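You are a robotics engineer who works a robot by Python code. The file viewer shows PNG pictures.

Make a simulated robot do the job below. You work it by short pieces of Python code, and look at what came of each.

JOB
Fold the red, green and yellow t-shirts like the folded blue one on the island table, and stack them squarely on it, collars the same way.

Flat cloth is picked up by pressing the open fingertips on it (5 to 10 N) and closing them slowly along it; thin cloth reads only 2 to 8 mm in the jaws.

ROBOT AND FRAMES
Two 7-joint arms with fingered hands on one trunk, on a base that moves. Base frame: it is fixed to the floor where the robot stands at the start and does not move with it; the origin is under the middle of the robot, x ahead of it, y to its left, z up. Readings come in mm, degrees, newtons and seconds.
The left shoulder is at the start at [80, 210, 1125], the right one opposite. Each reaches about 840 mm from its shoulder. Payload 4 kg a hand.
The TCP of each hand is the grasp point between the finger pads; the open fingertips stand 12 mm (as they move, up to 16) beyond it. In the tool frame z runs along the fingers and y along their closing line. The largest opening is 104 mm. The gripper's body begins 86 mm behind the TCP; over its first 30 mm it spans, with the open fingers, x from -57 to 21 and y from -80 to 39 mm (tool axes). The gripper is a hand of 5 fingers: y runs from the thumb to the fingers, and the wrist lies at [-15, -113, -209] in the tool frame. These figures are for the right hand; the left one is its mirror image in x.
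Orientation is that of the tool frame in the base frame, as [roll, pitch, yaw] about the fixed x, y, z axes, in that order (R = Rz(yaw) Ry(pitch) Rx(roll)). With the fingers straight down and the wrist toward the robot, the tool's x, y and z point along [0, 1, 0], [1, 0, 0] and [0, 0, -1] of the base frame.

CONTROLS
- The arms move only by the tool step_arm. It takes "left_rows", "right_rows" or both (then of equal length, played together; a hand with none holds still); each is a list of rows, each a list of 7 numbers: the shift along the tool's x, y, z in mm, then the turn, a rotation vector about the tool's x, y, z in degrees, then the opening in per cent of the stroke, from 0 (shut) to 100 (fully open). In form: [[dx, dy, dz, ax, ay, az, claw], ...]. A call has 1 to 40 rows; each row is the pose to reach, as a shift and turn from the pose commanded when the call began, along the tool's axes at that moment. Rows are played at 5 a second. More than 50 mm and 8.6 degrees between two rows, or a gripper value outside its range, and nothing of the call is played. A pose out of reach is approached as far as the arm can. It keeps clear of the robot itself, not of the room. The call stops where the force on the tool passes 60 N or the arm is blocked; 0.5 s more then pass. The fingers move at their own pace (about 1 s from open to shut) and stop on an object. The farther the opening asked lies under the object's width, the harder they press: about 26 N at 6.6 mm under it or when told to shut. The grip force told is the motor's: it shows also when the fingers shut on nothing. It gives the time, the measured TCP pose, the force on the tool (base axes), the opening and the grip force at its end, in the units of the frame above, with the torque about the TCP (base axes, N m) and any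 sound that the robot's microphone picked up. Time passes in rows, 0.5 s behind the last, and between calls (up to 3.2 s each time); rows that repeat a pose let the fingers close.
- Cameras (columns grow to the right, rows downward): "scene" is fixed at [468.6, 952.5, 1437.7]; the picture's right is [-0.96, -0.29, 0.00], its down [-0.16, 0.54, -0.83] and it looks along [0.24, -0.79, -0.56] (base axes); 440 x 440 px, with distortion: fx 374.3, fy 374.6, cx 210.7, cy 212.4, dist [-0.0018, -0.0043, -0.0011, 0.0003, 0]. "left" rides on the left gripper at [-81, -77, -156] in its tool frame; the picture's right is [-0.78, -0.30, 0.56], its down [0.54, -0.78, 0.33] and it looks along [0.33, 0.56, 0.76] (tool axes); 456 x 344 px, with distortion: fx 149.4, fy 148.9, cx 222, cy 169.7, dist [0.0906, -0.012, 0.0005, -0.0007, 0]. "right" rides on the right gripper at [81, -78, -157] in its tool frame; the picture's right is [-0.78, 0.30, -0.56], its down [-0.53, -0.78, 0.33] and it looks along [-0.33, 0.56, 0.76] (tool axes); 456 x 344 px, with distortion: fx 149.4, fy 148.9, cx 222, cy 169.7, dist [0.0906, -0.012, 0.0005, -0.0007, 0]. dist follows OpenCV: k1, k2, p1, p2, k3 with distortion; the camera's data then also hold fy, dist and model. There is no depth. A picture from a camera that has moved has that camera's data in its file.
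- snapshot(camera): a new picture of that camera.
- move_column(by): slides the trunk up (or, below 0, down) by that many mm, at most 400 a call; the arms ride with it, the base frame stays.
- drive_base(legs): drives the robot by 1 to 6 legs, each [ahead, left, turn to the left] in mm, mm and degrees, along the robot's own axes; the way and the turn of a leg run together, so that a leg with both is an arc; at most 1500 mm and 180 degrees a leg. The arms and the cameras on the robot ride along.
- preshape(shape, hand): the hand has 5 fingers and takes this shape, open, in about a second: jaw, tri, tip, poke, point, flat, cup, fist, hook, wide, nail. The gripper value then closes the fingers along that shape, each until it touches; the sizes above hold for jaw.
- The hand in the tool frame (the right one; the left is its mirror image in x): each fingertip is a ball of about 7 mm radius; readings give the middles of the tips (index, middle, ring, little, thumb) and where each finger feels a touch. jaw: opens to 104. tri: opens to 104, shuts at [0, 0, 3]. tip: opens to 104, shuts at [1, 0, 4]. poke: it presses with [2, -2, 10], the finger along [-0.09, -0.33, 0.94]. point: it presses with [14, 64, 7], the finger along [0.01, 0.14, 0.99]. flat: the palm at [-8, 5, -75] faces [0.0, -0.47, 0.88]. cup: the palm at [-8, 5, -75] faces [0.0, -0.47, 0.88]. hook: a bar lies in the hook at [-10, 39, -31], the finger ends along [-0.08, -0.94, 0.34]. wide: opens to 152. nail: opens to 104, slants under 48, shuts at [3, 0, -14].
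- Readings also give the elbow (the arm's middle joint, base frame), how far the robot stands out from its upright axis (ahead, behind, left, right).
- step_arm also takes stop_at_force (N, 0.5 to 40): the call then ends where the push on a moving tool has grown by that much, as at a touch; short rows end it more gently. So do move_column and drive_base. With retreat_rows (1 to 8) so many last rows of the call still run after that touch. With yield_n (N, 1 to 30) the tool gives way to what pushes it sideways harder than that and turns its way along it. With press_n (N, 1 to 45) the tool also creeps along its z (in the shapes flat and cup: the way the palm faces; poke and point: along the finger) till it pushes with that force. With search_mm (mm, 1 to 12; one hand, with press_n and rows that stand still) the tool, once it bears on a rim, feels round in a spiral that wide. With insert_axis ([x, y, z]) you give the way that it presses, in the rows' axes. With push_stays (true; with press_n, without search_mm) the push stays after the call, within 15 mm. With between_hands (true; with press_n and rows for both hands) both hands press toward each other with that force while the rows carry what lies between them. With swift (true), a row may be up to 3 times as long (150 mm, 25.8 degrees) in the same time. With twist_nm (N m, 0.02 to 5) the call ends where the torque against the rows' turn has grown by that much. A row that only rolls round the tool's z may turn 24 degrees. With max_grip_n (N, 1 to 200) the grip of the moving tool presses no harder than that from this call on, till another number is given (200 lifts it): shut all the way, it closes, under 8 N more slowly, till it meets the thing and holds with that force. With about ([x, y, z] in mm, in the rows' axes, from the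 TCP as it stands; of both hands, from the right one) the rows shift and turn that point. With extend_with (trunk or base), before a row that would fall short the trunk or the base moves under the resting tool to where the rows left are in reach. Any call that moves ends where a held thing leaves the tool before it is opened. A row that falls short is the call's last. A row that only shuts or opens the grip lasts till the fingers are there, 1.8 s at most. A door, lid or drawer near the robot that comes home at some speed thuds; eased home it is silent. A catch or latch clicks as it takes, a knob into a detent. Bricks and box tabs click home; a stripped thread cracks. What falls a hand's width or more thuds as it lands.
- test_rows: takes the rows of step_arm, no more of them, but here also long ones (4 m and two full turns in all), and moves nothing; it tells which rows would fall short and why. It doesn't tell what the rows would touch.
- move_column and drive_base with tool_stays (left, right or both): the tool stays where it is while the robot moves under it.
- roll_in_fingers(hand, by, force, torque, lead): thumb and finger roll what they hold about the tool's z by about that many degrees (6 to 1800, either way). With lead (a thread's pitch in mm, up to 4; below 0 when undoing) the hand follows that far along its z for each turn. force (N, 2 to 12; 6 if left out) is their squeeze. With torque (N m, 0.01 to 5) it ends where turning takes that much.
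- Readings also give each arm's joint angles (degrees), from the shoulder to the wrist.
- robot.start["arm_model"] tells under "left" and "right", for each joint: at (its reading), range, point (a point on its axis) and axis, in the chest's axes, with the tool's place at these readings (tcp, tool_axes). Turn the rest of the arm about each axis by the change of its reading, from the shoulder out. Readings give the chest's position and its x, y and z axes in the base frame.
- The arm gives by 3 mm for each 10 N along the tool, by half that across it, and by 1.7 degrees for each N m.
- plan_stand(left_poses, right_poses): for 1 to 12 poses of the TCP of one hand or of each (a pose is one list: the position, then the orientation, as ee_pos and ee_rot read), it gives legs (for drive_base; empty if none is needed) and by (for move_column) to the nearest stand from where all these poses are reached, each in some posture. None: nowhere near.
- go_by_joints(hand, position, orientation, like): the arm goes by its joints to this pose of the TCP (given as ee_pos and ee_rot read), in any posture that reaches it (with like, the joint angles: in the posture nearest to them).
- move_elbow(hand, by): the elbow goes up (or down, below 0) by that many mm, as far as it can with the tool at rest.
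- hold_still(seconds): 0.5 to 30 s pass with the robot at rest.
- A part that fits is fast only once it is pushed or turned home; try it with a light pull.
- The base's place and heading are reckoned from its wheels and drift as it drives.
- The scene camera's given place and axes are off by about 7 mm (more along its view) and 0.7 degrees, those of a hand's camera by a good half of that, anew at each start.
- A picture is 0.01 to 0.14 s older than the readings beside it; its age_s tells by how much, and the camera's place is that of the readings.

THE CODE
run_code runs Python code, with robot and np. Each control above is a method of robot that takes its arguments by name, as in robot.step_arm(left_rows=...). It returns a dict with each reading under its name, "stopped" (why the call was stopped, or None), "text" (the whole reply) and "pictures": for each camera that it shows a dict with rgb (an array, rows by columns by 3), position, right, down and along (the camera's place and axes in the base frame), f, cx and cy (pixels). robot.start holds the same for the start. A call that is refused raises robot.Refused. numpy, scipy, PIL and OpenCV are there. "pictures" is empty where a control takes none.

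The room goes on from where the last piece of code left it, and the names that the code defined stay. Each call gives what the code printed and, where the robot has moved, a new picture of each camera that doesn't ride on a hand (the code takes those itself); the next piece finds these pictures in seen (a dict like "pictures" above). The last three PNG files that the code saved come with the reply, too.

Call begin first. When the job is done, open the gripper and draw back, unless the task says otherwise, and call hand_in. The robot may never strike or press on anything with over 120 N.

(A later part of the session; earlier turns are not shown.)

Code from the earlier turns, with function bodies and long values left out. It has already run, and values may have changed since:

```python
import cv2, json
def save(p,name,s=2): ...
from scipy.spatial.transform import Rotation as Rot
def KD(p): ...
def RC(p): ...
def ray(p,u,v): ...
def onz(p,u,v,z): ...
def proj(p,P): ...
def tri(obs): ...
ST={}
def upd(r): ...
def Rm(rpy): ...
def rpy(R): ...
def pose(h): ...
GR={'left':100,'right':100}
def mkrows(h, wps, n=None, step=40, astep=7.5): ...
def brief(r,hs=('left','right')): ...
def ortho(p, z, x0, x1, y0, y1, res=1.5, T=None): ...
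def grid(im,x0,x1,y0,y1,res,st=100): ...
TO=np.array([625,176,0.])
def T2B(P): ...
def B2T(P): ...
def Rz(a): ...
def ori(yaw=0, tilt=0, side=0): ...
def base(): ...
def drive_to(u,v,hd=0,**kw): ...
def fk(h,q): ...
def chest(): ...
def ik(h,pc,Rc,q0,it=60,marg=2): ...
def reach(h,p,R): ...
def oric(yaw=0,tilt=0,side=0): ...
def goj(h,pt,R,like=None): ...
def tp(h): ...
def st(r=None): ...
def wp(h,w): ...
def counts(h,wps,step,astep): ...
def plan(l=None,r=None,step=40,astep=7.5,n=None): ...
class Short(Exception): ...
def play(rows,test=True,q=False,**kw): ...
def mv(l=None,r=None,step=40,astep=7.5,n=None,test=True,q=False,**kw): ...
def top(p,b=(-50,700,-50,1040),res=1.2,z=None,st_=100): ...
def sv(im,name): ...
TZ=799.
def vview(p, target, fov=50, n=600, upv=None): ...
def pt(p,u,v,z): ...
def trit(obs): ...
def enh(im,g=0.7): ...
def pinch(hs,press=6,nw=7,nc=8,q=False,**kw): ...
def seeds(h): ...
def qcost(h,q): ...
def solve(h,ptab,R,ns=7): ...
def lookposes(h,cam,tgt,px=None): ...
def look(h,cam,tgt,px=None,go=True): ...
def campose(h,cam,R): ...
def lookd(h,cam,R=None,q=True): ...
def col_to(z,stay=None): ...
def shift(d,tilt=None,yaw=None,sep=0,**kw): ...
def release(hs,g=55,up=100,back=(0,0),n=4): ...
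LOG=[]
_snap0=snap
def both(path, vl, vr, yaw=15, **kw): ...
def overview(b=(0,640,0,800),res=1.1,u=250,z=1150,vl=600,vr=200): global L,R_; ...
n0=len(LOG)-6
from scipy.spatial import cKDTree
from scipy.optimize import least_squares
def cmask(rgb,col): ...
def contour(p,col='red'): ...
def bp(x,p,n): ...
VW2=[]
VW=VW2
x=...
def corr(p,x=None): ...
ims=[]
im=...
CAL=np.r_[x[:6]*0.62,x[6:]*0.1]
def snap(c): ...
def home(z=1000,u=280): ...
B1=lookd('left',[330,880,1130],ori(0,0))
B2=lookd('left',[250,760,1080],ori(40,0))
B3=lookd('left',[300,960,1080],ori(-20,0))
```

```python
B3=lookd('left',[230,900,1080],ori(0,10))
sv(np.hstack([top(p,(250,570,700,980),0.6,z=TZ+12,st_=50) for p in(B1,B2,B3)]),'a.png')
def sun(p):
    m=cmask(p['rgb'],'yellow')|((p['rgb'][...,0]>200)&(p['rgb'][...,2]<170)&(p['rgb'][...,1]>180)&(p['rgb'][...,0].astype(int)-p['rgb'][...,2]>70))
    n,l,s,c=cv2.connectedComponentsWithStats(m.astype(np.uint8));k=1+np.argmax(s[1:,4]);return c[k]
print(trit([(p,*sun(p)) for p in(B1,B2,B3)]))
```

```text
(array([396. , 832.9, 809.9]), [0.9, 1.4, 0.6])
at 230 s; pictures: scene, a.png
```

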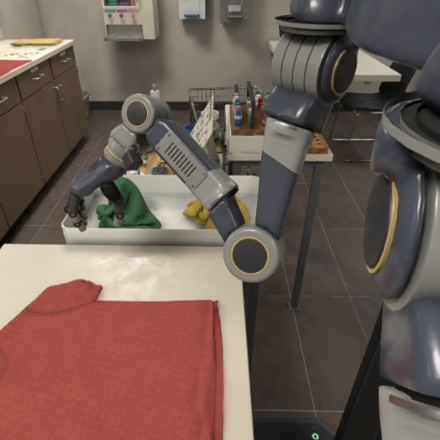

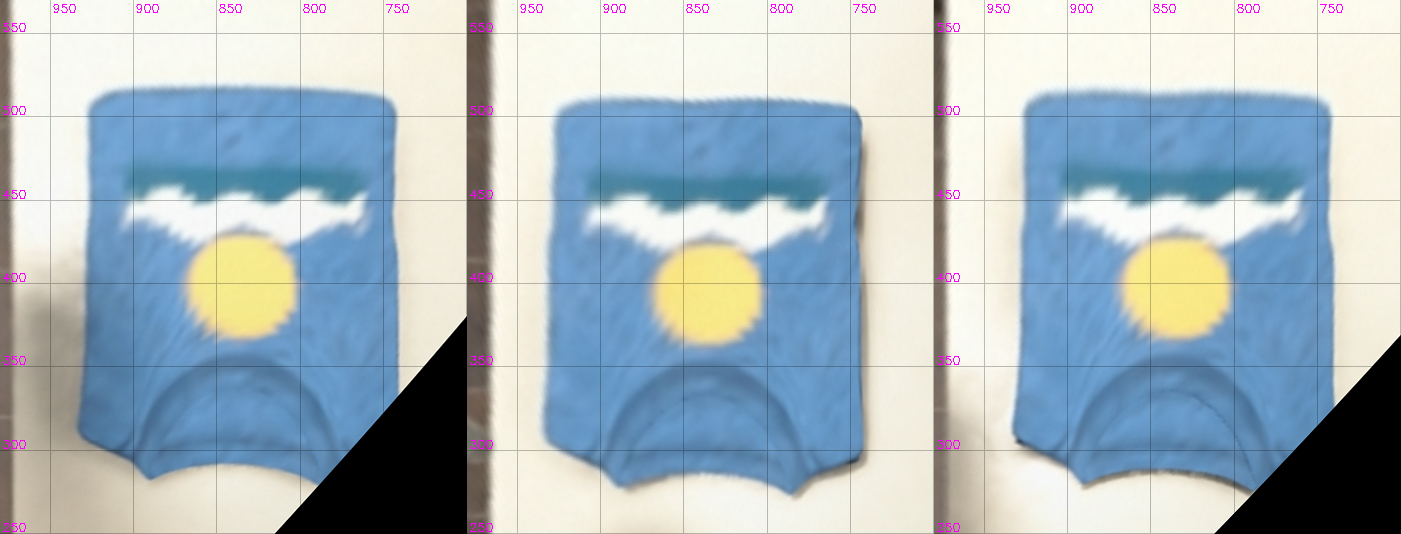

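```python
def goto(h,p,R,g=None):
    s=solve(h,p,R)
    r=goj(h,p,R,like=s[1])
    if r['stopped']: st(r)
    if g is not None: mv(**{h[0]:[(None,None,g)]},n=[2],q=True,test=False)
def arc(p0,p1,h,N=10,zend=None):
    p0=np.array(p0,float);p1=np.array(p1,float);out=[]
    for i in range(1,N+1):
        a=np.pi*i/N;s=(1-np.cos(a))/2*0.6+0.4*i/N
        q=p0+(p1-p0)*s;q[2]+=h*np.sin(a)**0.9 if i<N else 0;out.append(q)
    return out
goto('left',[425,575,880],ori(-65),42)
goto('right',[62,546,880],ori(75),42);st()
rows=plan(l=[([425,575,813],None)]+[(q,None) for q in arc([425,575,813],[425,370,826],70)],r=[([62,546,813],None)]+[(q,None) for q in arc([62,546,813],[62,398,826],50)])
print(robot.test_rows(**rows)['text'])
L=snap('left');R_=snap('right')
sv(enh(np.hstack([top(L,(280,560,400,660),.5,st_=50),top(R_,(-20,260,400,660),.5,st_=50)])),'a.png')
```

```text
l [425.7 576.5 880.4] F [0.1, -1.5, 0.1] open 42.6 grip 0.0 q [ 30  52 -58  47  76 -65 -66]
  r [ 62.4 546.9 879.7] F [-0.2, -0.8, 0.4] open 44.0 grip 0.1 q [-59   2  -1 101   9 -68 -15]
every row is in reach
left fingertips at the last pose, as now bent (base frame): [[941.0, 625.0, 822.0], [954.0, 636.0, 822.0], [966.0, 646.0, 826.0], [979.0, 654.0, 838.0], [906.0, 673.0, 823.0]]
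right fingertips at the last pose, as now bent (base frame): [[564.0, 603.0, 822.0], [581.0, 604.0, 822.0], [598.0, 604.0, 826.0], [613.0, 608.0, 838.0], [571.0, 545.0, 823.0]]
at 237 s; pictures: scene, a.png
```

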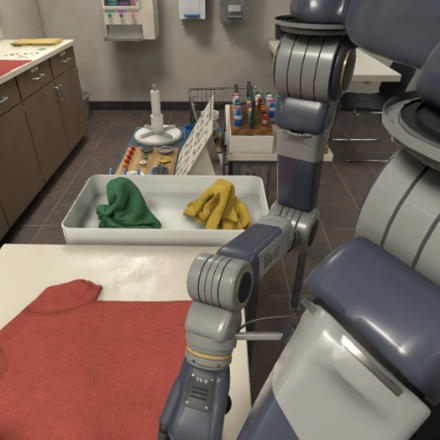

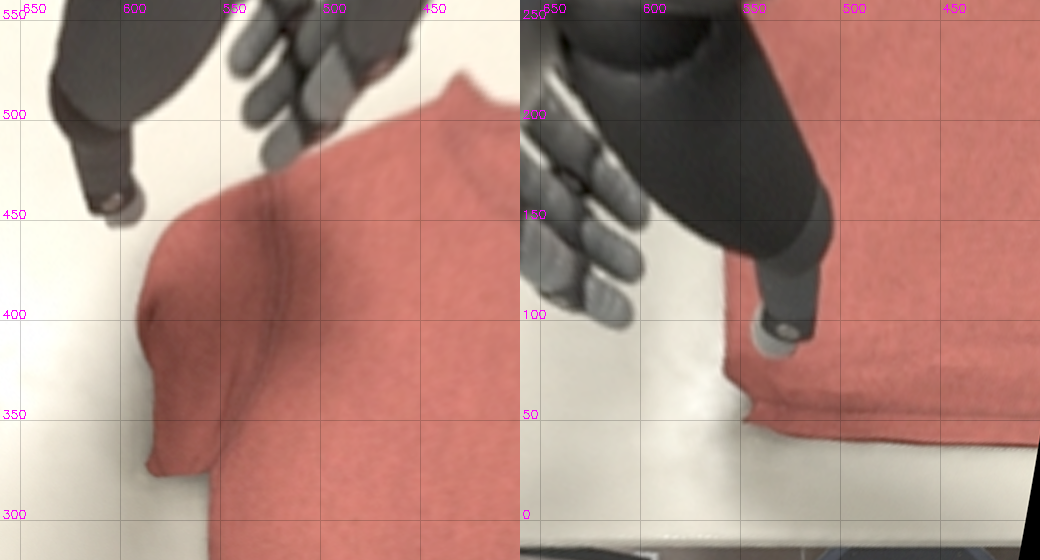

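```python
goto('right',[425,232,880],ori(0),42)
mv(l=[([425,530,880],ori(0))],q=True)
mv(l=[([425,528,824],None)],r=[([425,232,824],None)],step=25,q=True)
pinch(['left','right'],nw=6)
mv(l=[([425,522,930],ori(0,0,20))],r=[([425,238,930],ori(0,0,-20))],step=20)
L=snap('left');R_=snap('right');save(L,'a.png');save(R_,'b.png')
```

```text
l [422.7 525.8 813.5] F [1.0, -0.2, 6.7] open 5.2 grip 25.7 q [ 23  36 -62  61  10 -49  38]
  r [425.2 230.7 813.3] F [-1.3, -1.9, 8.2] open 6.7 grip 25.9 q [-20  26  28  63  -9 -48  -5]
   touch None
   touch None
  l [426.6 523.8 926.2] F [0.6, -0.4, -0.4] open 0.7 grip 25.9 q [ 14  47 -64  71   2 -80  39]
  r [425.3 239.3 926. ] F [0.7, -0.8, 0.2] open 6.2 grip 26.3 q [-27  31  20  75 -33 -70   2]
at 251 s; pictures: scene, a.png, b.png
```

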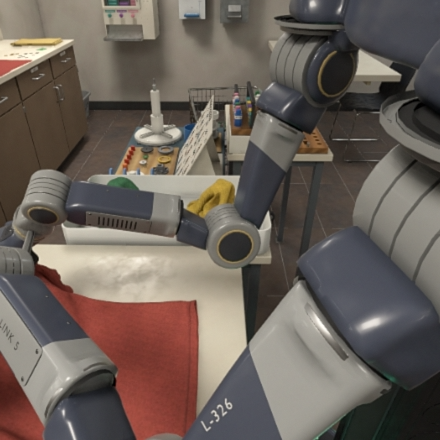

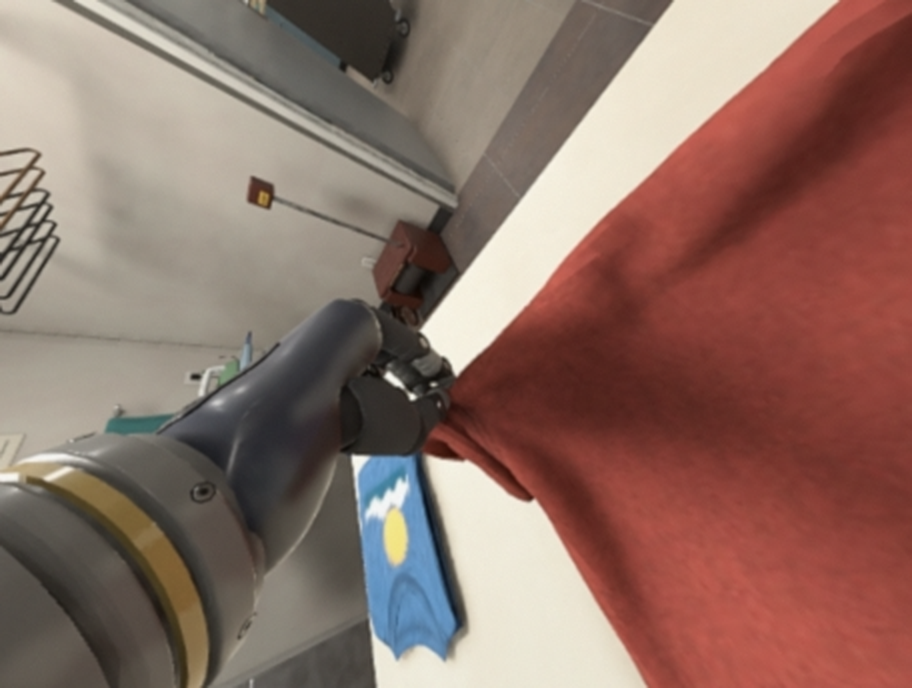

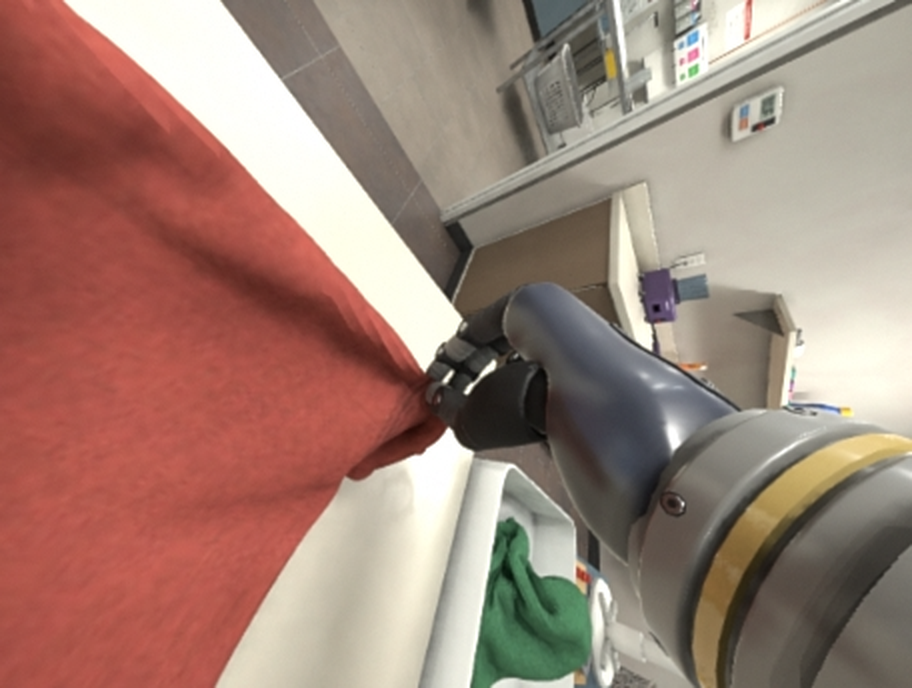

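```python
mv(l=[([450,522,920],ori(0,20,28)),([425,520,860],None),([420,524,826],ori(0,8,12))],r=[([450,238,920],ori(0,20,-28)),([425,240,860],None),([420,236,826],ori(0,8,-12))],step=15)
release(['left','right'],g=45)
overview(z=1080,u=280)
```

```text
l [420.7 523.3 825.7] F [0.7, 0.0, 0.7] open 0.6 grip 25.9 q [ 22  35 -72  66  -9 -55  51]
  r [421.4 234.5 826. ] F [0.3, 0.1, 0.5] open 6.3 grip 26.2 q [-24  19  19  69 -25 -44  10]
at 259 s; pictures: scene, a.png
```

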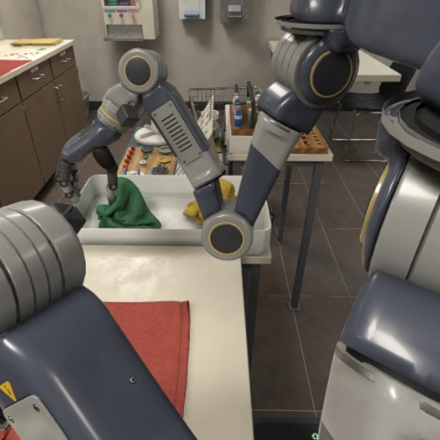

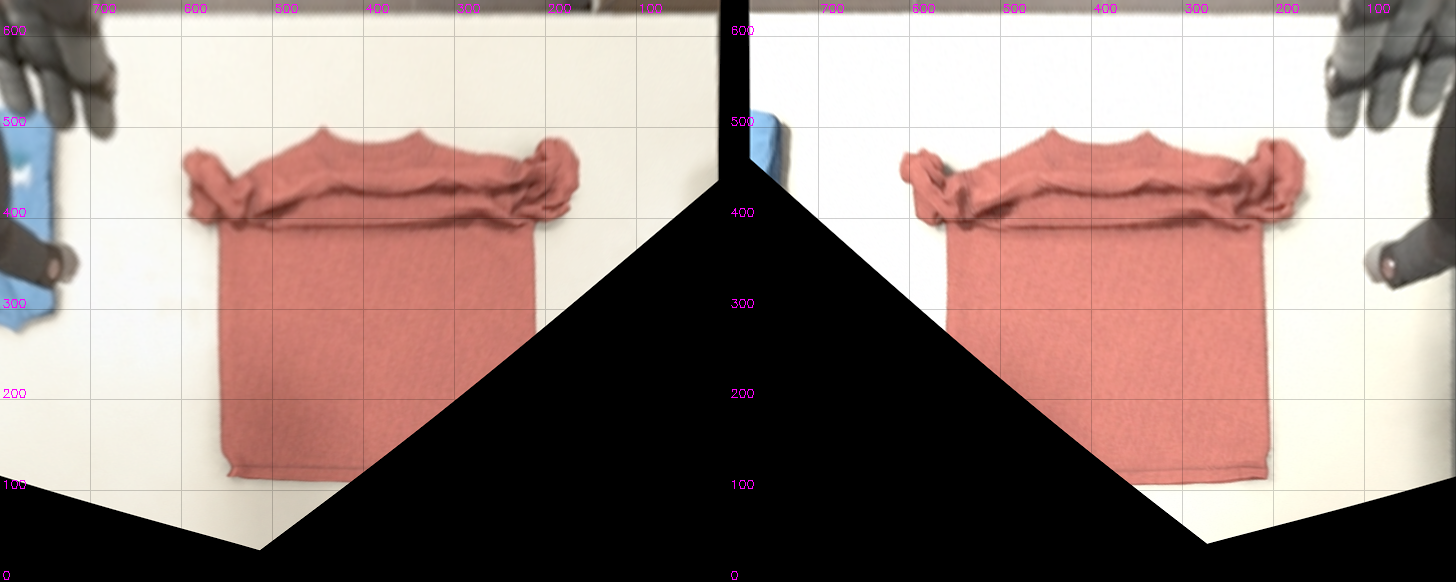

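```python
mv(l=[([466,482,880],ori(10),34)],r=[([460,280,880],ori(-10),34)],q=True)
L=snap('left');R_=snap('right');sv(enh(np.hstack([top(L,(330,560,330,630),.5,st_=50),top(R_,(330,560,130,430),.5,st_=50)])),'a.png')
```

```text
at 262 s; pictures: scene, a.png
```

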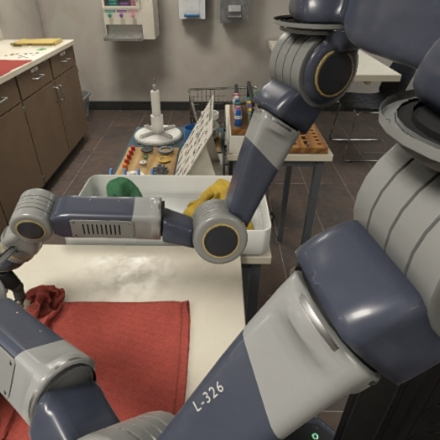

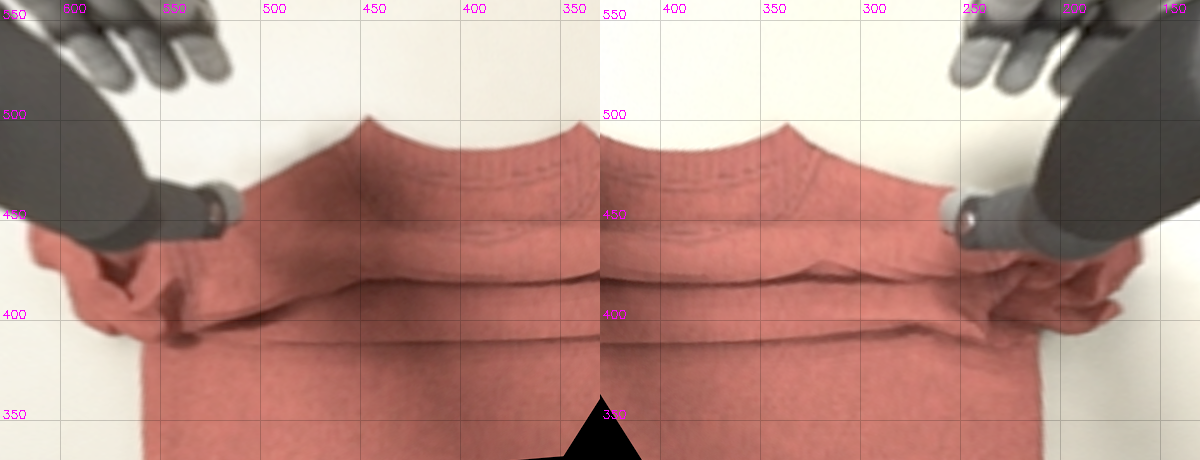

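```python
mv(l=[([457,497,824],ori(15))],r=[([458,283,824],ori(-15))],step=25,q=True)
pinch(['left','right'],nw=6)
mv(l=[([420,497,930],ori(0))],r=[([420,283,930],ori(0))],step=25,q=True)
col_to(1440)
both([(330,1200,15),(330,1340,35)],498,282,yaw=0,step=35)
L=snap('left');R_=snap('right');sv(enh(np.hstack([L['rgb'],R_['rgb']])),'a.png')
```

```text
stopped: stopped in row 11 (left hand): the held thing left the tool; the commanded pose is now the measured one ['stopped in row 11 (left hand): the held thing left the tool; the commanded pose is now the measured one']
  l [458.6 496.5 813.6] F [1.8, 1.5, 6.1] open 14.5 grip 0.1 q [  7  44 -59  47   5 -54  62]
  r [459.5 285.6 812.6] F [1.7, 0.5, 4.8] open 13.0 grip 0.0 q [-24  35  21  49 -30 -49  32]
   touch None
   touch None
  l [ 331.2  497.4 1339.9] F [-0.2, -0.1, -0.4] open 0.1 grip 26.3 q [ 26  48 -61 127  -6 -94  45]
  r [ 329.1  281.6 1340.1] F [0.3, 0.9, 0.5] open 0.2 grip 26.2 q [-32  27  13 130 -22 -84   4]
at 276 s; pictures: scene, a.png
```

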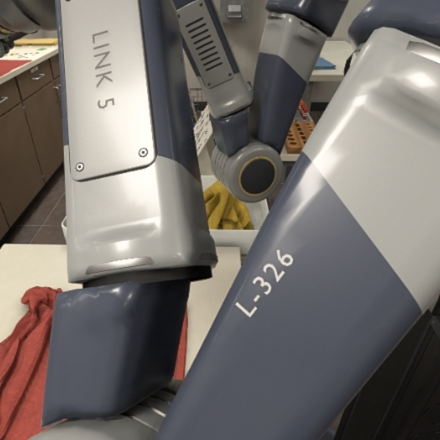

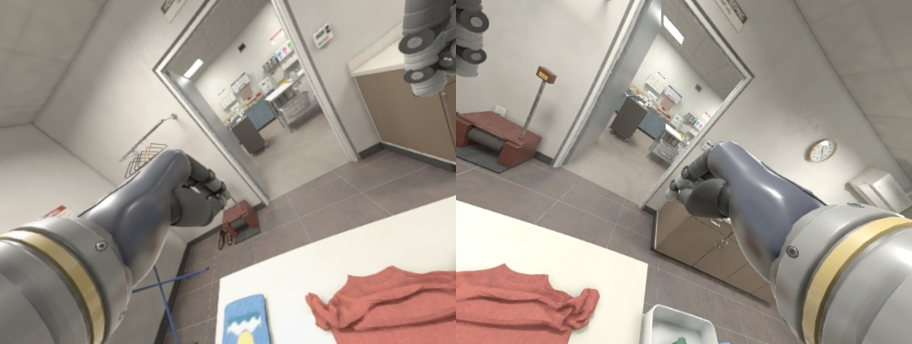

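```python
def pinch(hs,press=6,nw=6,nc=8,q=False,**kw):
    g0={h:GR[h] for h in hs}
    for att in range(4):
        rows={}
        for h in hs:
            g=g0[h];rows[h+'_rows']=[[0,0,0,0,0,0,g]]*nw+[[0,0,0,0,0,0,g*(1-(i+1)/nc)] for i in range(nc)]+[[0,0,0,0,0,0,0]]*3
        res=play(rows,test=False,q=True,press_n=press,**kw)
        if not res['stopped']: break
        g0={h:max(0,ST[h+'_opening']/1.04-2) for h in hs};nw=1;nc=max(2,int(max(g0.values())/5))
    print('pinched',[(h[0],tp(h).round(),ST[h+'_opening'],ST[h+'_wrist_force'][2]) for h in hs])
    return res
both([(400,1100,10)],498,282,yaw=0,q=True)
col_to(1300)
mv(l=[([420,500,900],ori(10),42)],r=[([420,280,900],ori(-10),42)],q=True)
L=snap('left');R_=snap('right');sv(enh(np.hstack([top(L,(330,560,330,630),.5,st_=50),top(R_,(330,560,130,430),.5,st_=50)])),'a.png')
```

```text
at 285 s; pictures: scene, a.png
```

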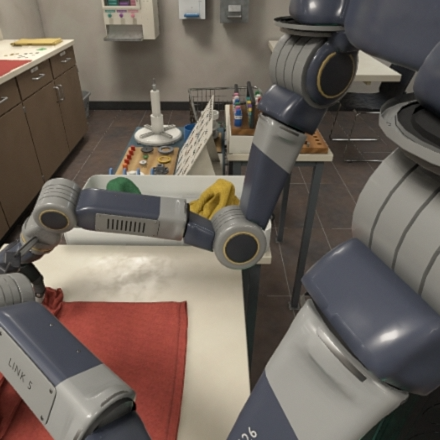

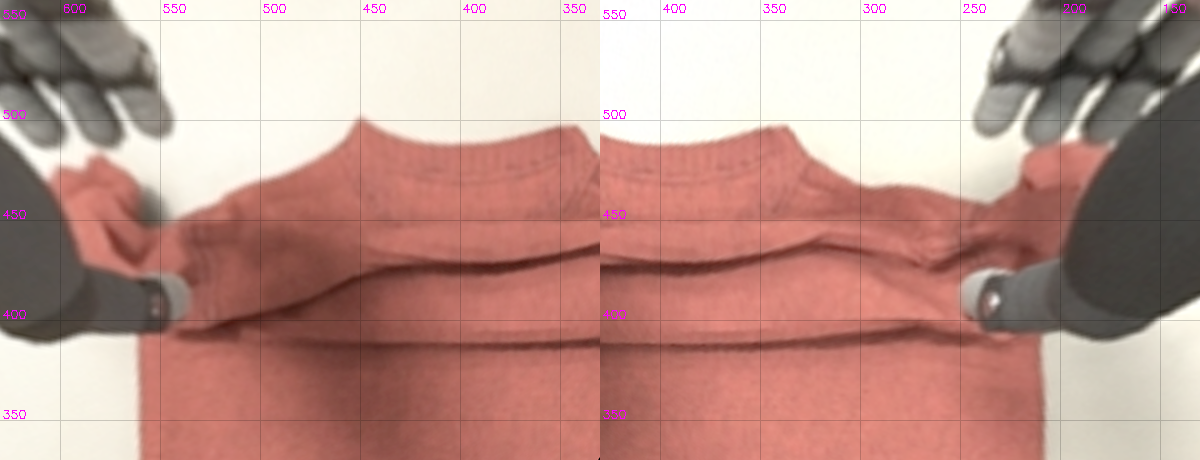

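```python
mv(l=[([453,497,880],ori(15)),([453,497,824],None)],r=[([453,287,880],ori(-15)),([453,287,824],None)],step=25,q=True)
pinch(['left','right'])
mv(l=[([430,497,930],ori(0))],r=[([430,287,930],ori(0))],step=25)
L=snap('left');R_=snap('right');sv(enh(np.hstack([L['rgb'],R_['rgb']])),'a.png')
```

```text
pinched [('l', array([452., 498., 811.]), 2.0, 6.9), ('r', array([454., 285., 813.]), 6.2, 6.8)]
  l [430.3 495.4 928. ] F [-0.1, -0.7, 0.2] open 0.0 grip 26.3 q [ 20  44 -60  75  15 -69  39]
  r [429.7 287.6 926.1] F [0.0, 0.4, 0.0] open 4.8 grip 26.6 q [-23  31  18  77 -14 -70   6]
at 294 s; pictures: scene, a.png
```

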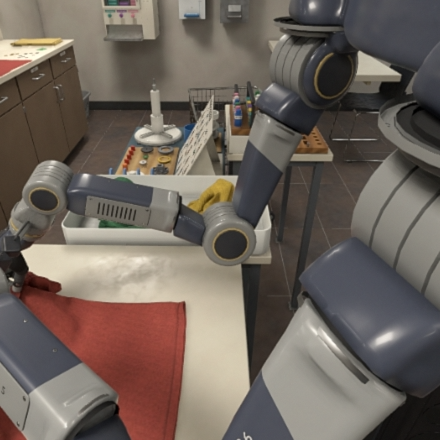

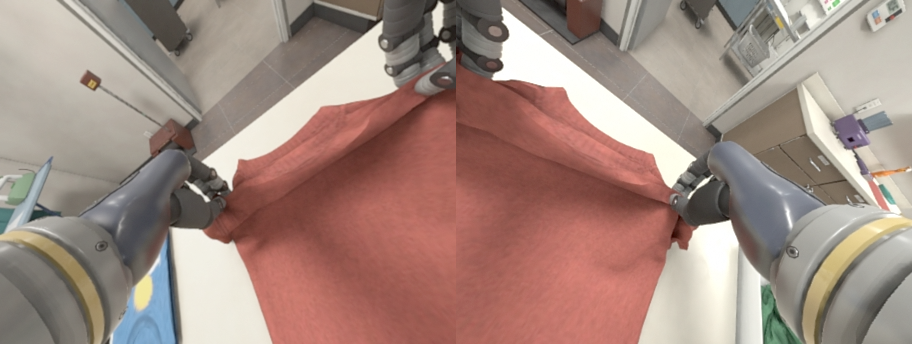

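```python
col_to(1440)
both([(300,1200,15),(270,1320,25)],498,286,yaw=0,step=35,q=True)
drive_to(-540,392)
col_to(1230)
both([(-90,1000,10)],ST and tp('left')[1],tp('right')[1],yaw=0,step=35)
save(snap('scene'),'a.png')
```

```text
base [-540.2  396.6   -0.1] None
  l [-89.8 489.6 999. ] F [0.7, -1.6, 0.0] open 0.0 grip 26.0 q [  30   33  -65  125    1 -102   42]
  r [-89.4 277.6 999.8] F [-0.4, 3.1, -1.0] open 1.4 grip 25.3 q [-32  17  14 127 -17 -96   8]
at 309 s; pictures: scene, a.png
```

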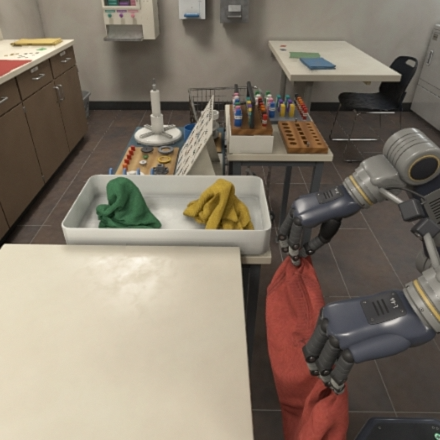

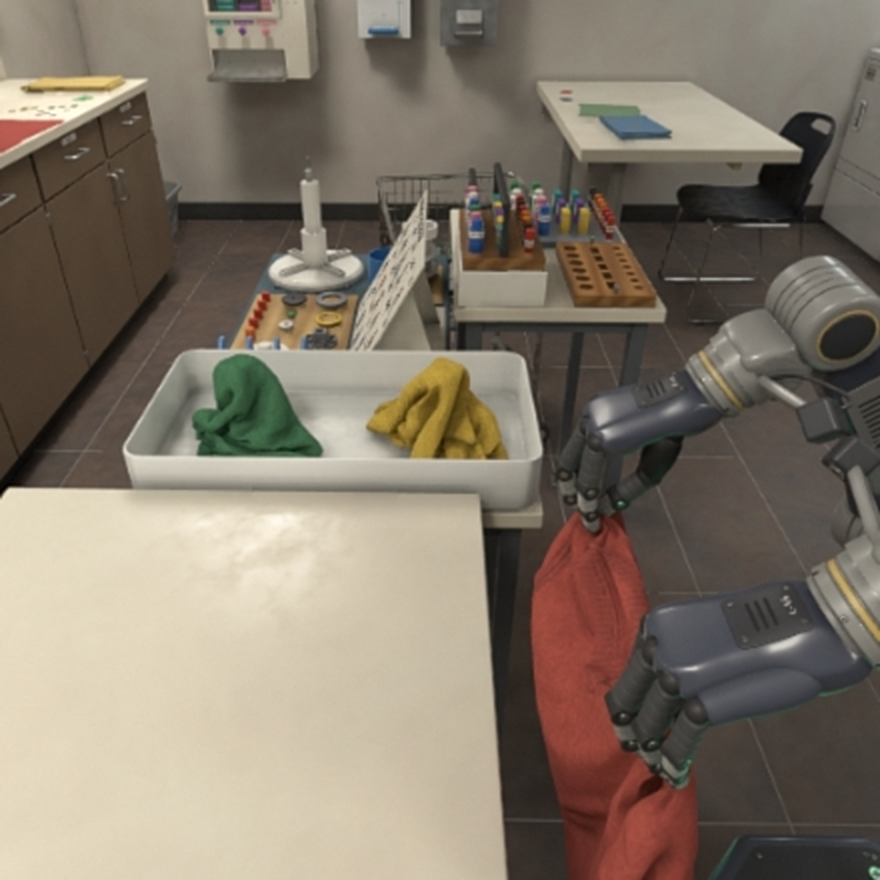

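```python
both([(-60,900,10),(110,860,15)],487,280,yaw=0,step=25,q=True)
drive_to(-170,397)
both([(520,835,20),(525,824,20)],tp('left')[1],tp('right')[1],yaw=0,step=15)
release(['left','right'],g=42,back=(5,0))
col_to(1330)
overview(z=1080,u=280)
```

```text
base [-176.9  395.9   -0.1] None
  l [528.  491.  822.9] F [-0.3, -0.8, -0.7] open 0.0 grip 26.4 q [ 14  44 -60  54  -7 -38  56]
  r [526.7 282.4 822.7] F [0.0, 0.6, 0.0] open 1.4 grip 25.9 q [-19  34  16  56 -18 -32  11]
at 325 s; pictures: scene, a.png
```

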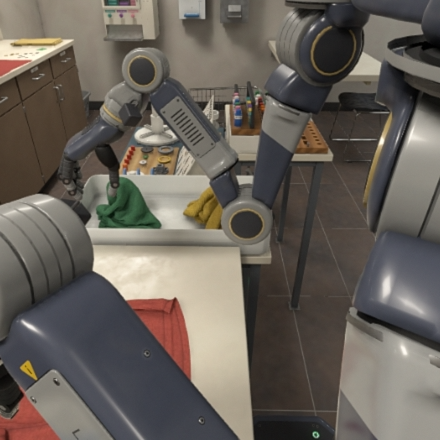

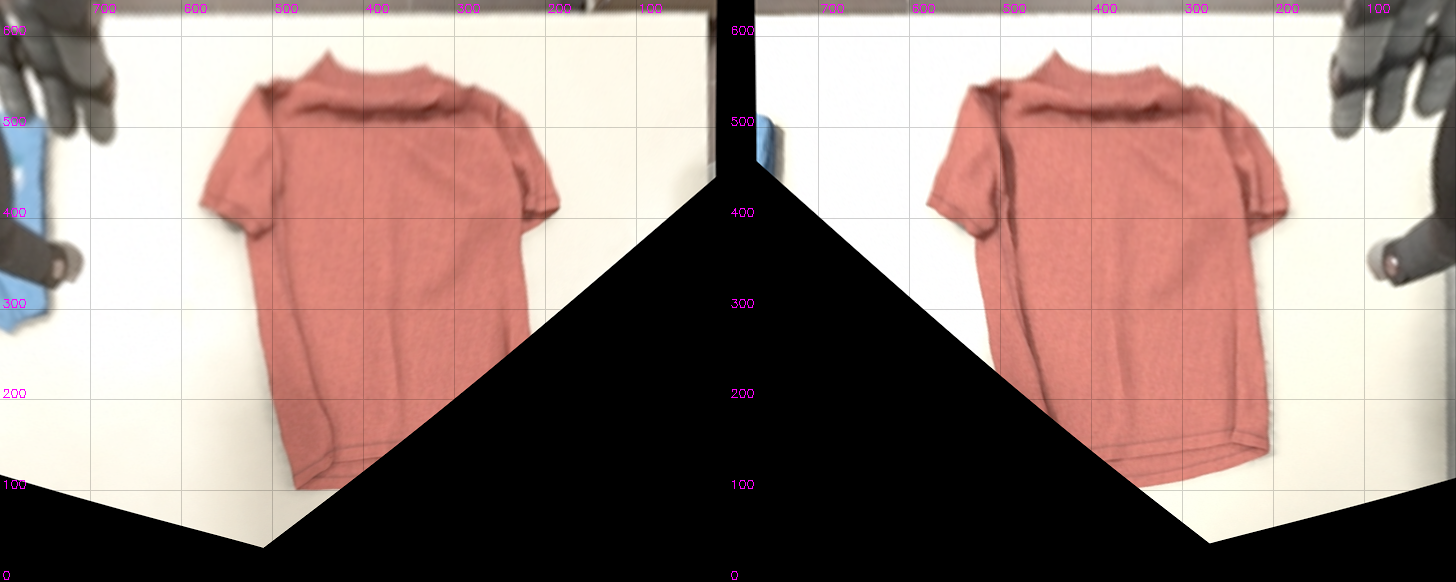

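```python
col_to(1270)
mv(l=[([420,562,880],ori(-30),40)],r=[([420,203,880],ori(30),40)],q=True)
L=snap('left');R_=snap('right');sv(enh(np.hstack([top(L,(330,600,400,630),.5,st_=50),top(R_,(330,600,130,360),.5,st_=50)])),'a.png')
```

```text
at 329 s; pictures: scene, a.png
```

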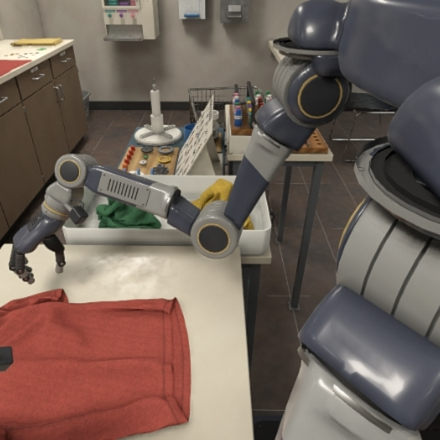

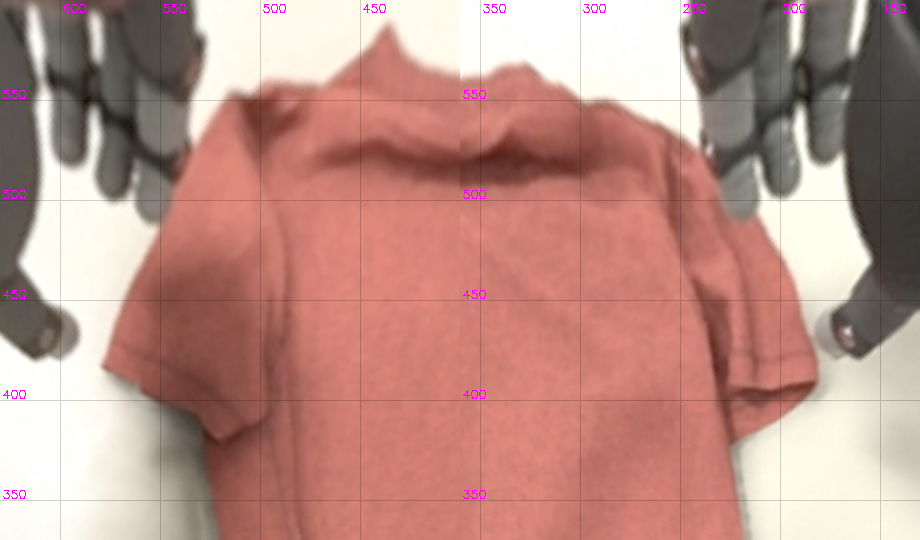

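```python
mv(l=[([424,558,824],None)],r=[([420,200,824],ori(20))],step=25,q=True)
pinch(['left','right'])
mv(l=[([440,570,850],ori(-40)),([480,605,850],ori(-60))],r=[([438,190,850],ori(35)),([478,160,850],ori(55))],step=12)
def spread(maxsep,fmax=2.0,d=5):
    for i in range(20):
        a,b=tp('left'),tp('right');e=(a-b)/np.linalg.norm(a-b)
        r=upd(robot.hold_still(seconds=0.5));eb=T2B(e)-TO
        fl=np.array(r.get('left_mean force',r['left_wrist_force']));fr=np.array(r.get('right_mean force',r['right_wrist_force']))
        T=(fr-fl)@eb/2;sep=np.linalg.norm(a-b);print(' sep %.0f T %.1f'%(sep,T),end=';')
        if T>fmax or sep>maxsep-3: break
        s=min(d,(maxsep-sep)/2)
        r=mv(l=[(a+e*s,None)],r=[(b-e*s,None)],n=[2],q=True,test=False)
        if r['stopped']: break
    print()
spread(490,1.0)
L=snap('left');R_=snap('right');sv(enh(np.hstack([top(L,(250,620,330,680),.7,st_=50),top(R_,(250,620,90,440),.7,st_=50)])),'a.png')
```

```text
pinched [('l', array([426., 556., 814.]), 4.9, 8.9), ('r', array([419., 200., 812.]), 5.2, 7.2)]
  l [480.1 606.4 846.4] F [-1.0, -0.6, -0.2] open 3.8 grip 26.1 q [ 22  61 -53  24  82 -63 -75]
  r [479.1 160.  845. ] F [-0.9, 0.0, -0.1] open 1.1 grip 26.0 q [ 10  55  16  27  24 -73 -81]
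 sep 446 T 0.4; sep 457 T 0.3; sep 465 T 0.7; sep 477 T 0.9; sep 486 T 1.4;
at 346 s; pictures: scene, a.png
```

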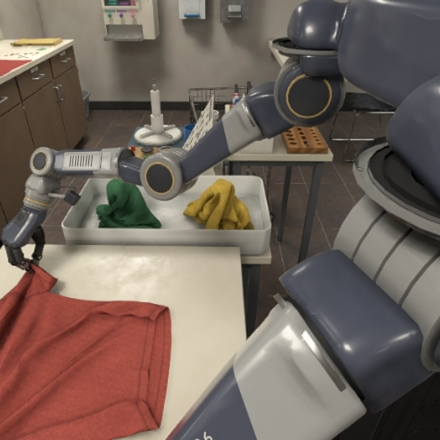

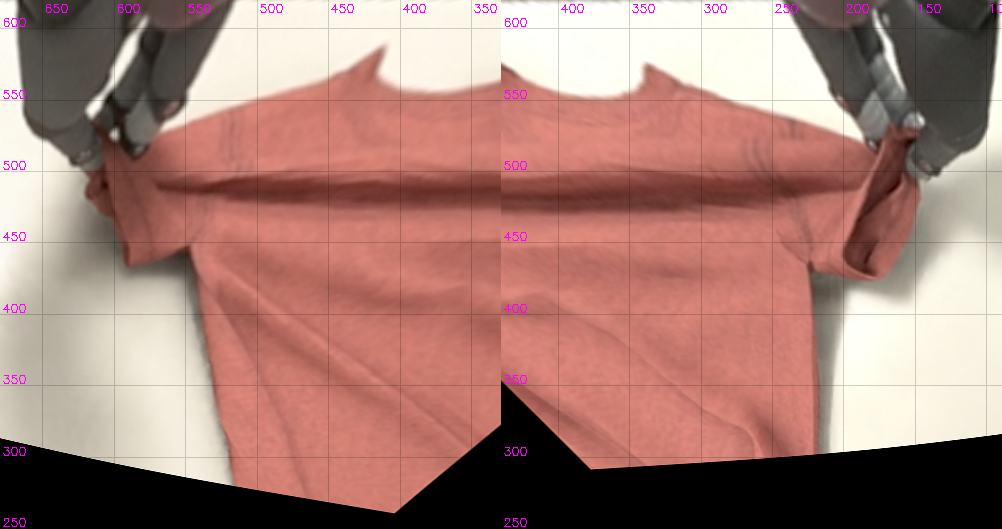

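```python
mv(l=[([480,620,822],None)],r=[([480,146,822],None)],step=12,q=True)
release(['left','right'],g=40)
col_to(1330)
overview(z=1080,u=250)
```

```text
at 370 s; pictures: scene, a.png
```

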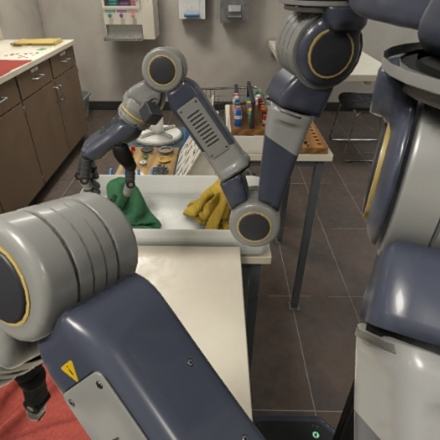

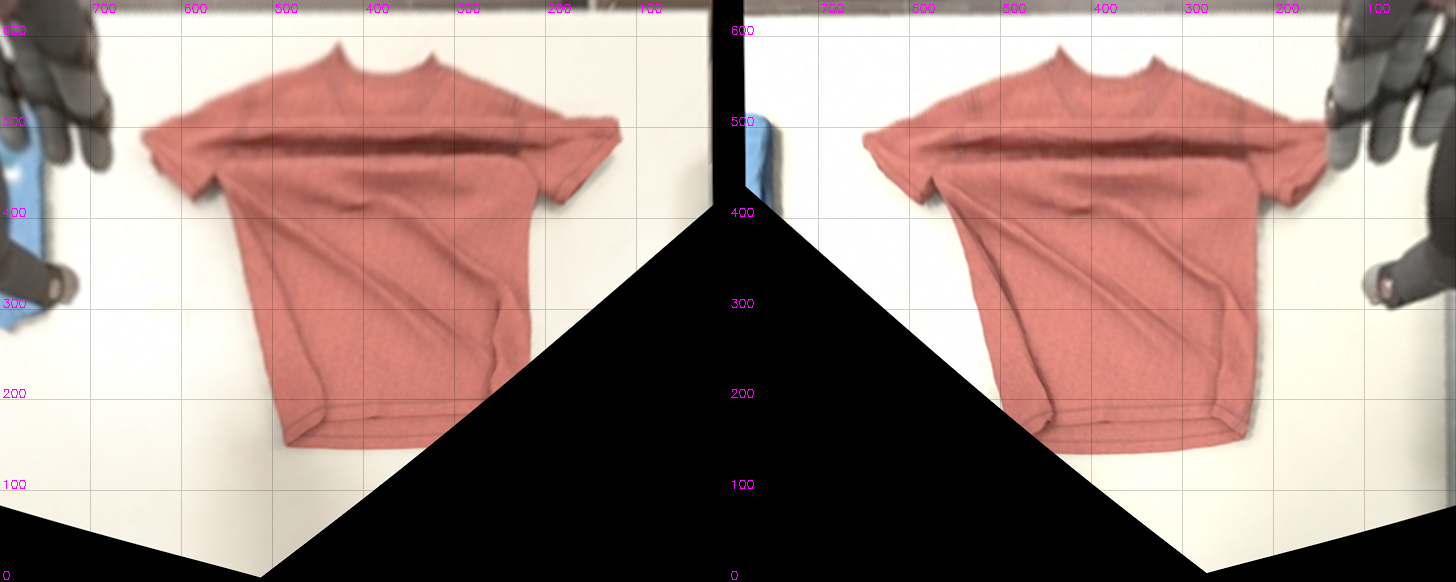

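```python
mv(l=[([230,520,880],ori(-30))],r=[([230,200,880],ori(30))],q=True)
L=snap('left');R_=snap('right')
sv(enh(np.hstack([vview(L,[190,460,805],50,600,[1,0,0])['rgb'],vview(R_,[190,255,805],50,600,[1,0,0])['rgb']])),'a.png')
sv(enh(np.hstack([top(L,(110,330,330,560),.5,z=TZ+8,st_=50),top(R_,(110,330,170,400),.5,z=TZ+8,st_=50)])),'b.png')
```

```text
at 372 s; pictures: scene, a.png, b.png
```

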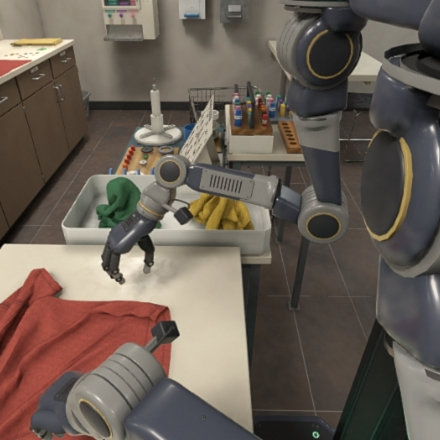

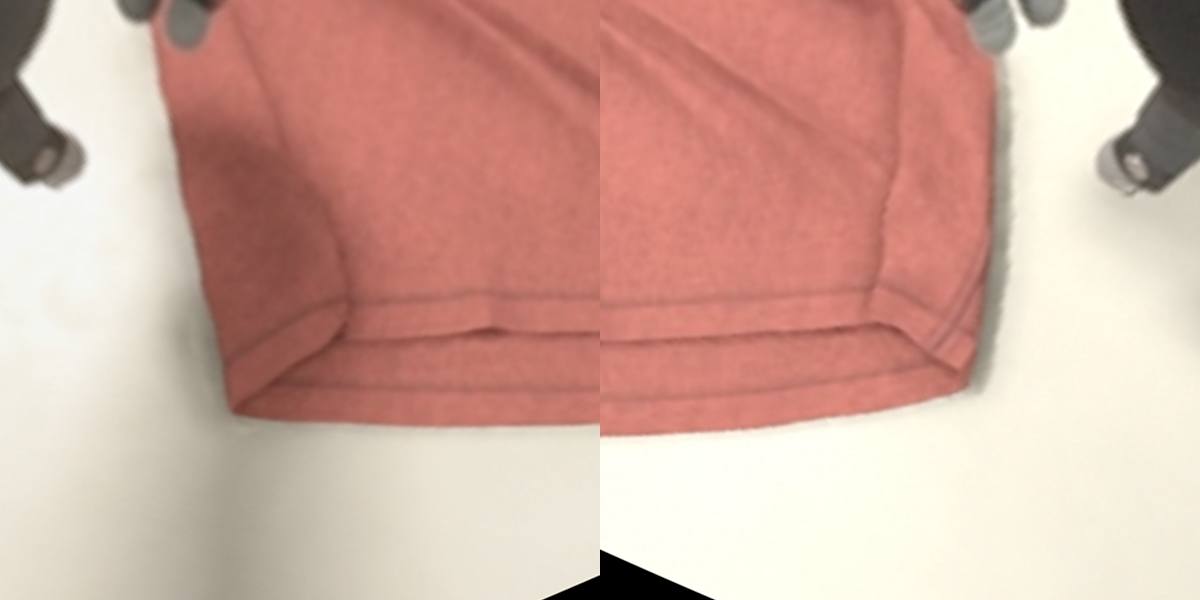

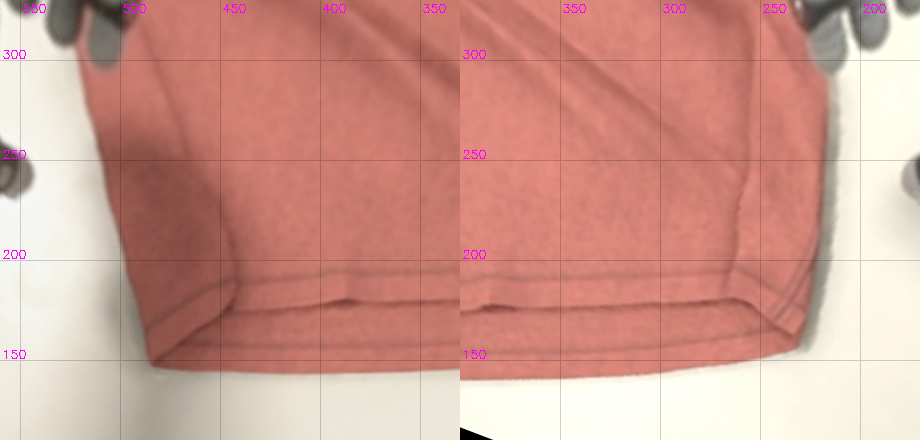

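```python
col_to(1270)
mv(l=[([192,458,880],ori(-70),0)],r=[([192,250,880],ori(70),0)],q=True)
mv(l=[([192,453,822],None)],r=[([192,253,822],None)],step=25,q=True)
r=mv(l=[(None,None),([160,560,822],None)],r=[(None,None),([170,175,822],None)],n=[8,14],press_n=1.5)
mv(l=[(tp('left')+[0,0,70],None)],r=[(tp('right')+[0,0,70],None)],q=True)
overview(z=1030,u=220)
```

```text
l [161.  558.1 815. ] F [0.8, -0.1, 2.4] open 0.0 grip 26.2 q [  87   51 -123  103   72  -46  -50]
  r [169.3 173.7 811.9] F [0.6, 0.3, 0.7] open 0.0 grip 25.7 q [ -2  -2  29  97  38 -98 -92]
at 386 s; pictures: scene, a.png
```

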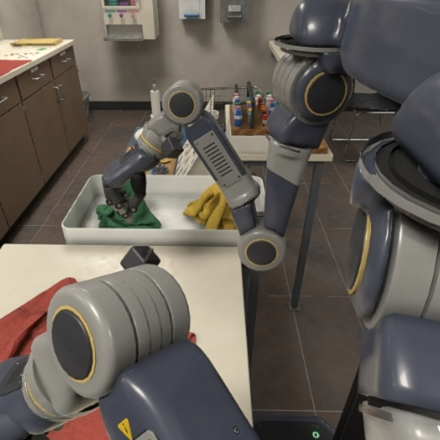

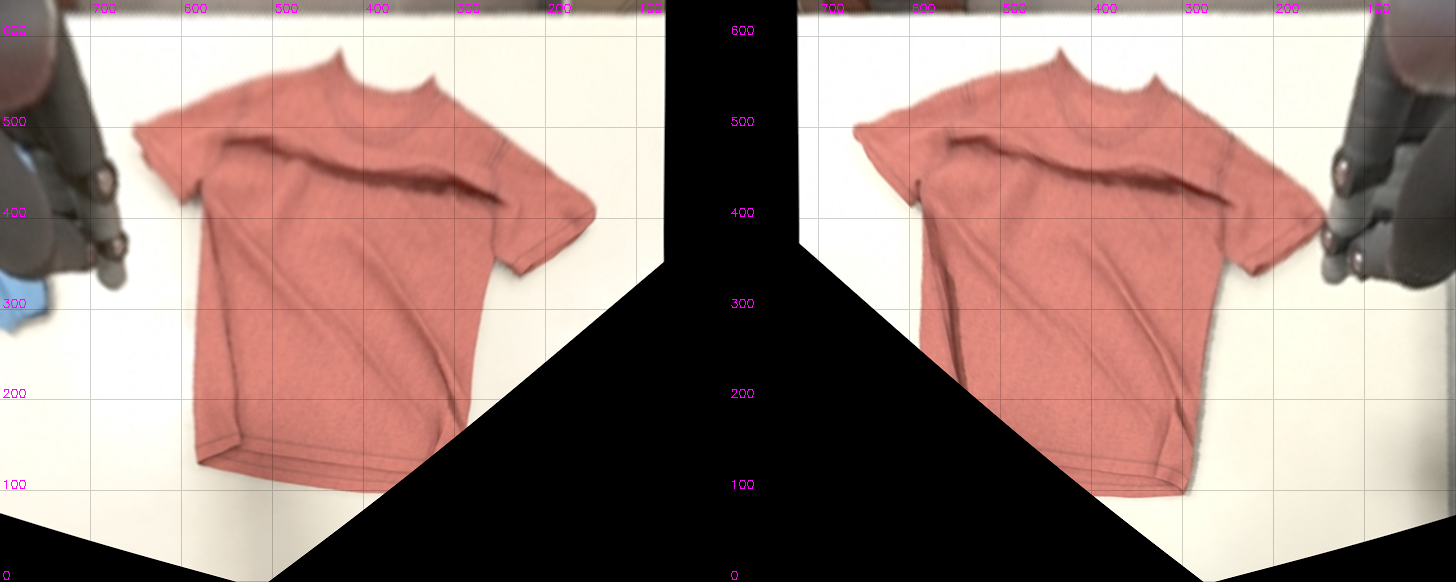

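```python
goto('right',[112,308,880],ori(30),42)
goto('left',[160,548,880],ori(-70))
L=snap('left');R_=snap('right')
sv(enh(np.hstack([top(L,(60,280,430,660),.5,z=TZ+8,st_=50),top(R_,(60,280,230,460),.5,z=TZ+8,st_=50)])),'b.png')
```

```text
at 394 s; pictures: scene, b.png
```

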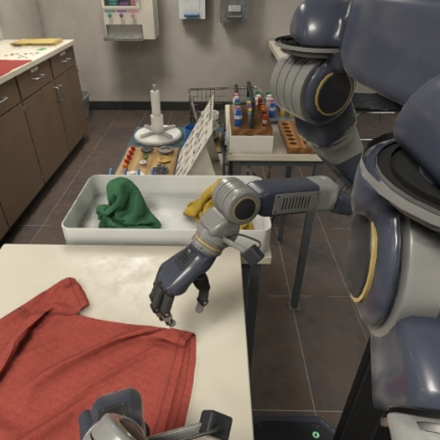

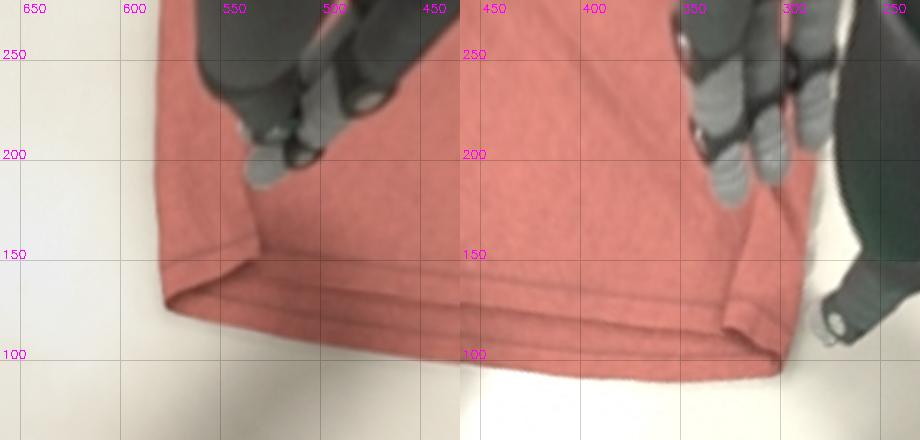

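```python
mv(l=[([165,537,860],ori(-80),30)],r=[([122,322,860],ori(80),26)],q=True)
upd(robot.hold_still(seconds=.5))
print(ST['left_fingertips'],ST['right_fingertips'])
```

```text
[[-6.0, 21.7, 4.6], [11.4, 22.1, 3.8], [27.3, 22.8, -0.9], [43.0, 25.2, -11.6], [0.3, -23.8, 3.0]] [[6.1, 20.9, 4.4], [-10.8, 21.2, 4.0], [-27.5, 21.8, -0.9], [-42.6, 23.0, -12.2], [0.2, -20.5, 3.2]]
at 396 s; pictures: scene
```

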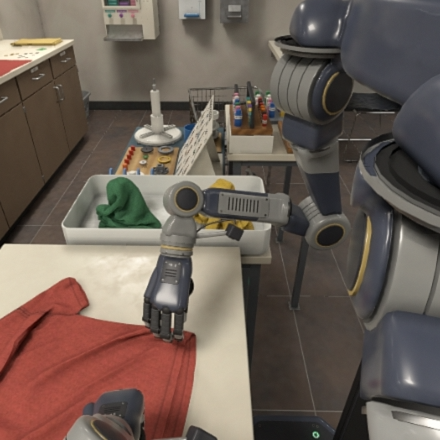

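```python
def close_soft(hs,nc=8):
    for att in range(4):
        rows={h+'_rows':[[0,0,0,0,0,0,GR[h]*(1-(i+1)/nc)] for i in range(nc)]+[[0,0,0,0,0,0,0]]*2 for h in hs}
        res=play(rows,test=False,q=True)
        if not res['stopped']: break
        for h in hs: GR[h]=max(0,ST[h+'_opening']/1.04-2)
        nc=3
    print('closed',[(h[0],tp(h).round(),ST[h+'_opening'],ST[h+'_wrist_force'][2]) for h in hs])
mv(l=[([165,537,816],None)],r=[([126,322,816],None)],step=10)
close_soft(['left','right'])
mv(l=[([162,552,850],None)],r=[([123,312,850],None)],step=10)
L=snap('left');R_=snap('right')
sv(enh(np.hstack([vview(L,[150,550,820],50,500)['rgb'],vview(R_,[120,315,820],50,500)['rgb']])),'a.png')
```

```text
l [163.3 537.  817.7] F [0.5, 0.7, 0.2] open 31.0 grip 0.0 q [  74   56 -122  100   80  -44  -55]
  r [125.1 322.4 815.7] F [0.5, 0.6, 0.0] open 26.3 grip 0.1 q [-36 -14  25 106  40 -80 -70]
  stopped: stopped in row 10 (right hand): the held thing left the tool; the commanded pose is now the measured one ['stopped in row 10 (right hand): the held thing left the tool; the commanded pose is now the measured one']
  l [163.3 537.2 817.9] F [0.4, -0.5, 1.2] open 2.8 grip 26.6 q [  75   56 -122  100   80  -44  -55]
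  r [125.1 322.4 815.8] F [-0.3, 1.1, -0.7] open 0.0 grip 26.0 q [-36 -14  25 106  40 -80 -70]
closed [('l', array([163., 537., 818.]), 2.8, 0.0), ('r', array([125., 322., 816.]), 0.0, 0.3)]
  stopped: stopped in row 4 (left hand): the held thing left the tool; the commanded pose is now the measured one ['stopped in row 4 (left hand): the held thing left the tool; the commanded pose is now the measured one']
  l [163.6 542.3 830.8] F [-0.1, 0.5, 0.5] open 0.1 grip 25.0 q [  76   58 -120  102   81  -46  -54]
  r [125.4 318.4 831.7] F [0.3, -0.8, 0.8] open 0.0 grip 25.7 q [-36 -14  25 109  40 -83 -69]
at 404 s; pictures: scene, a.png
```

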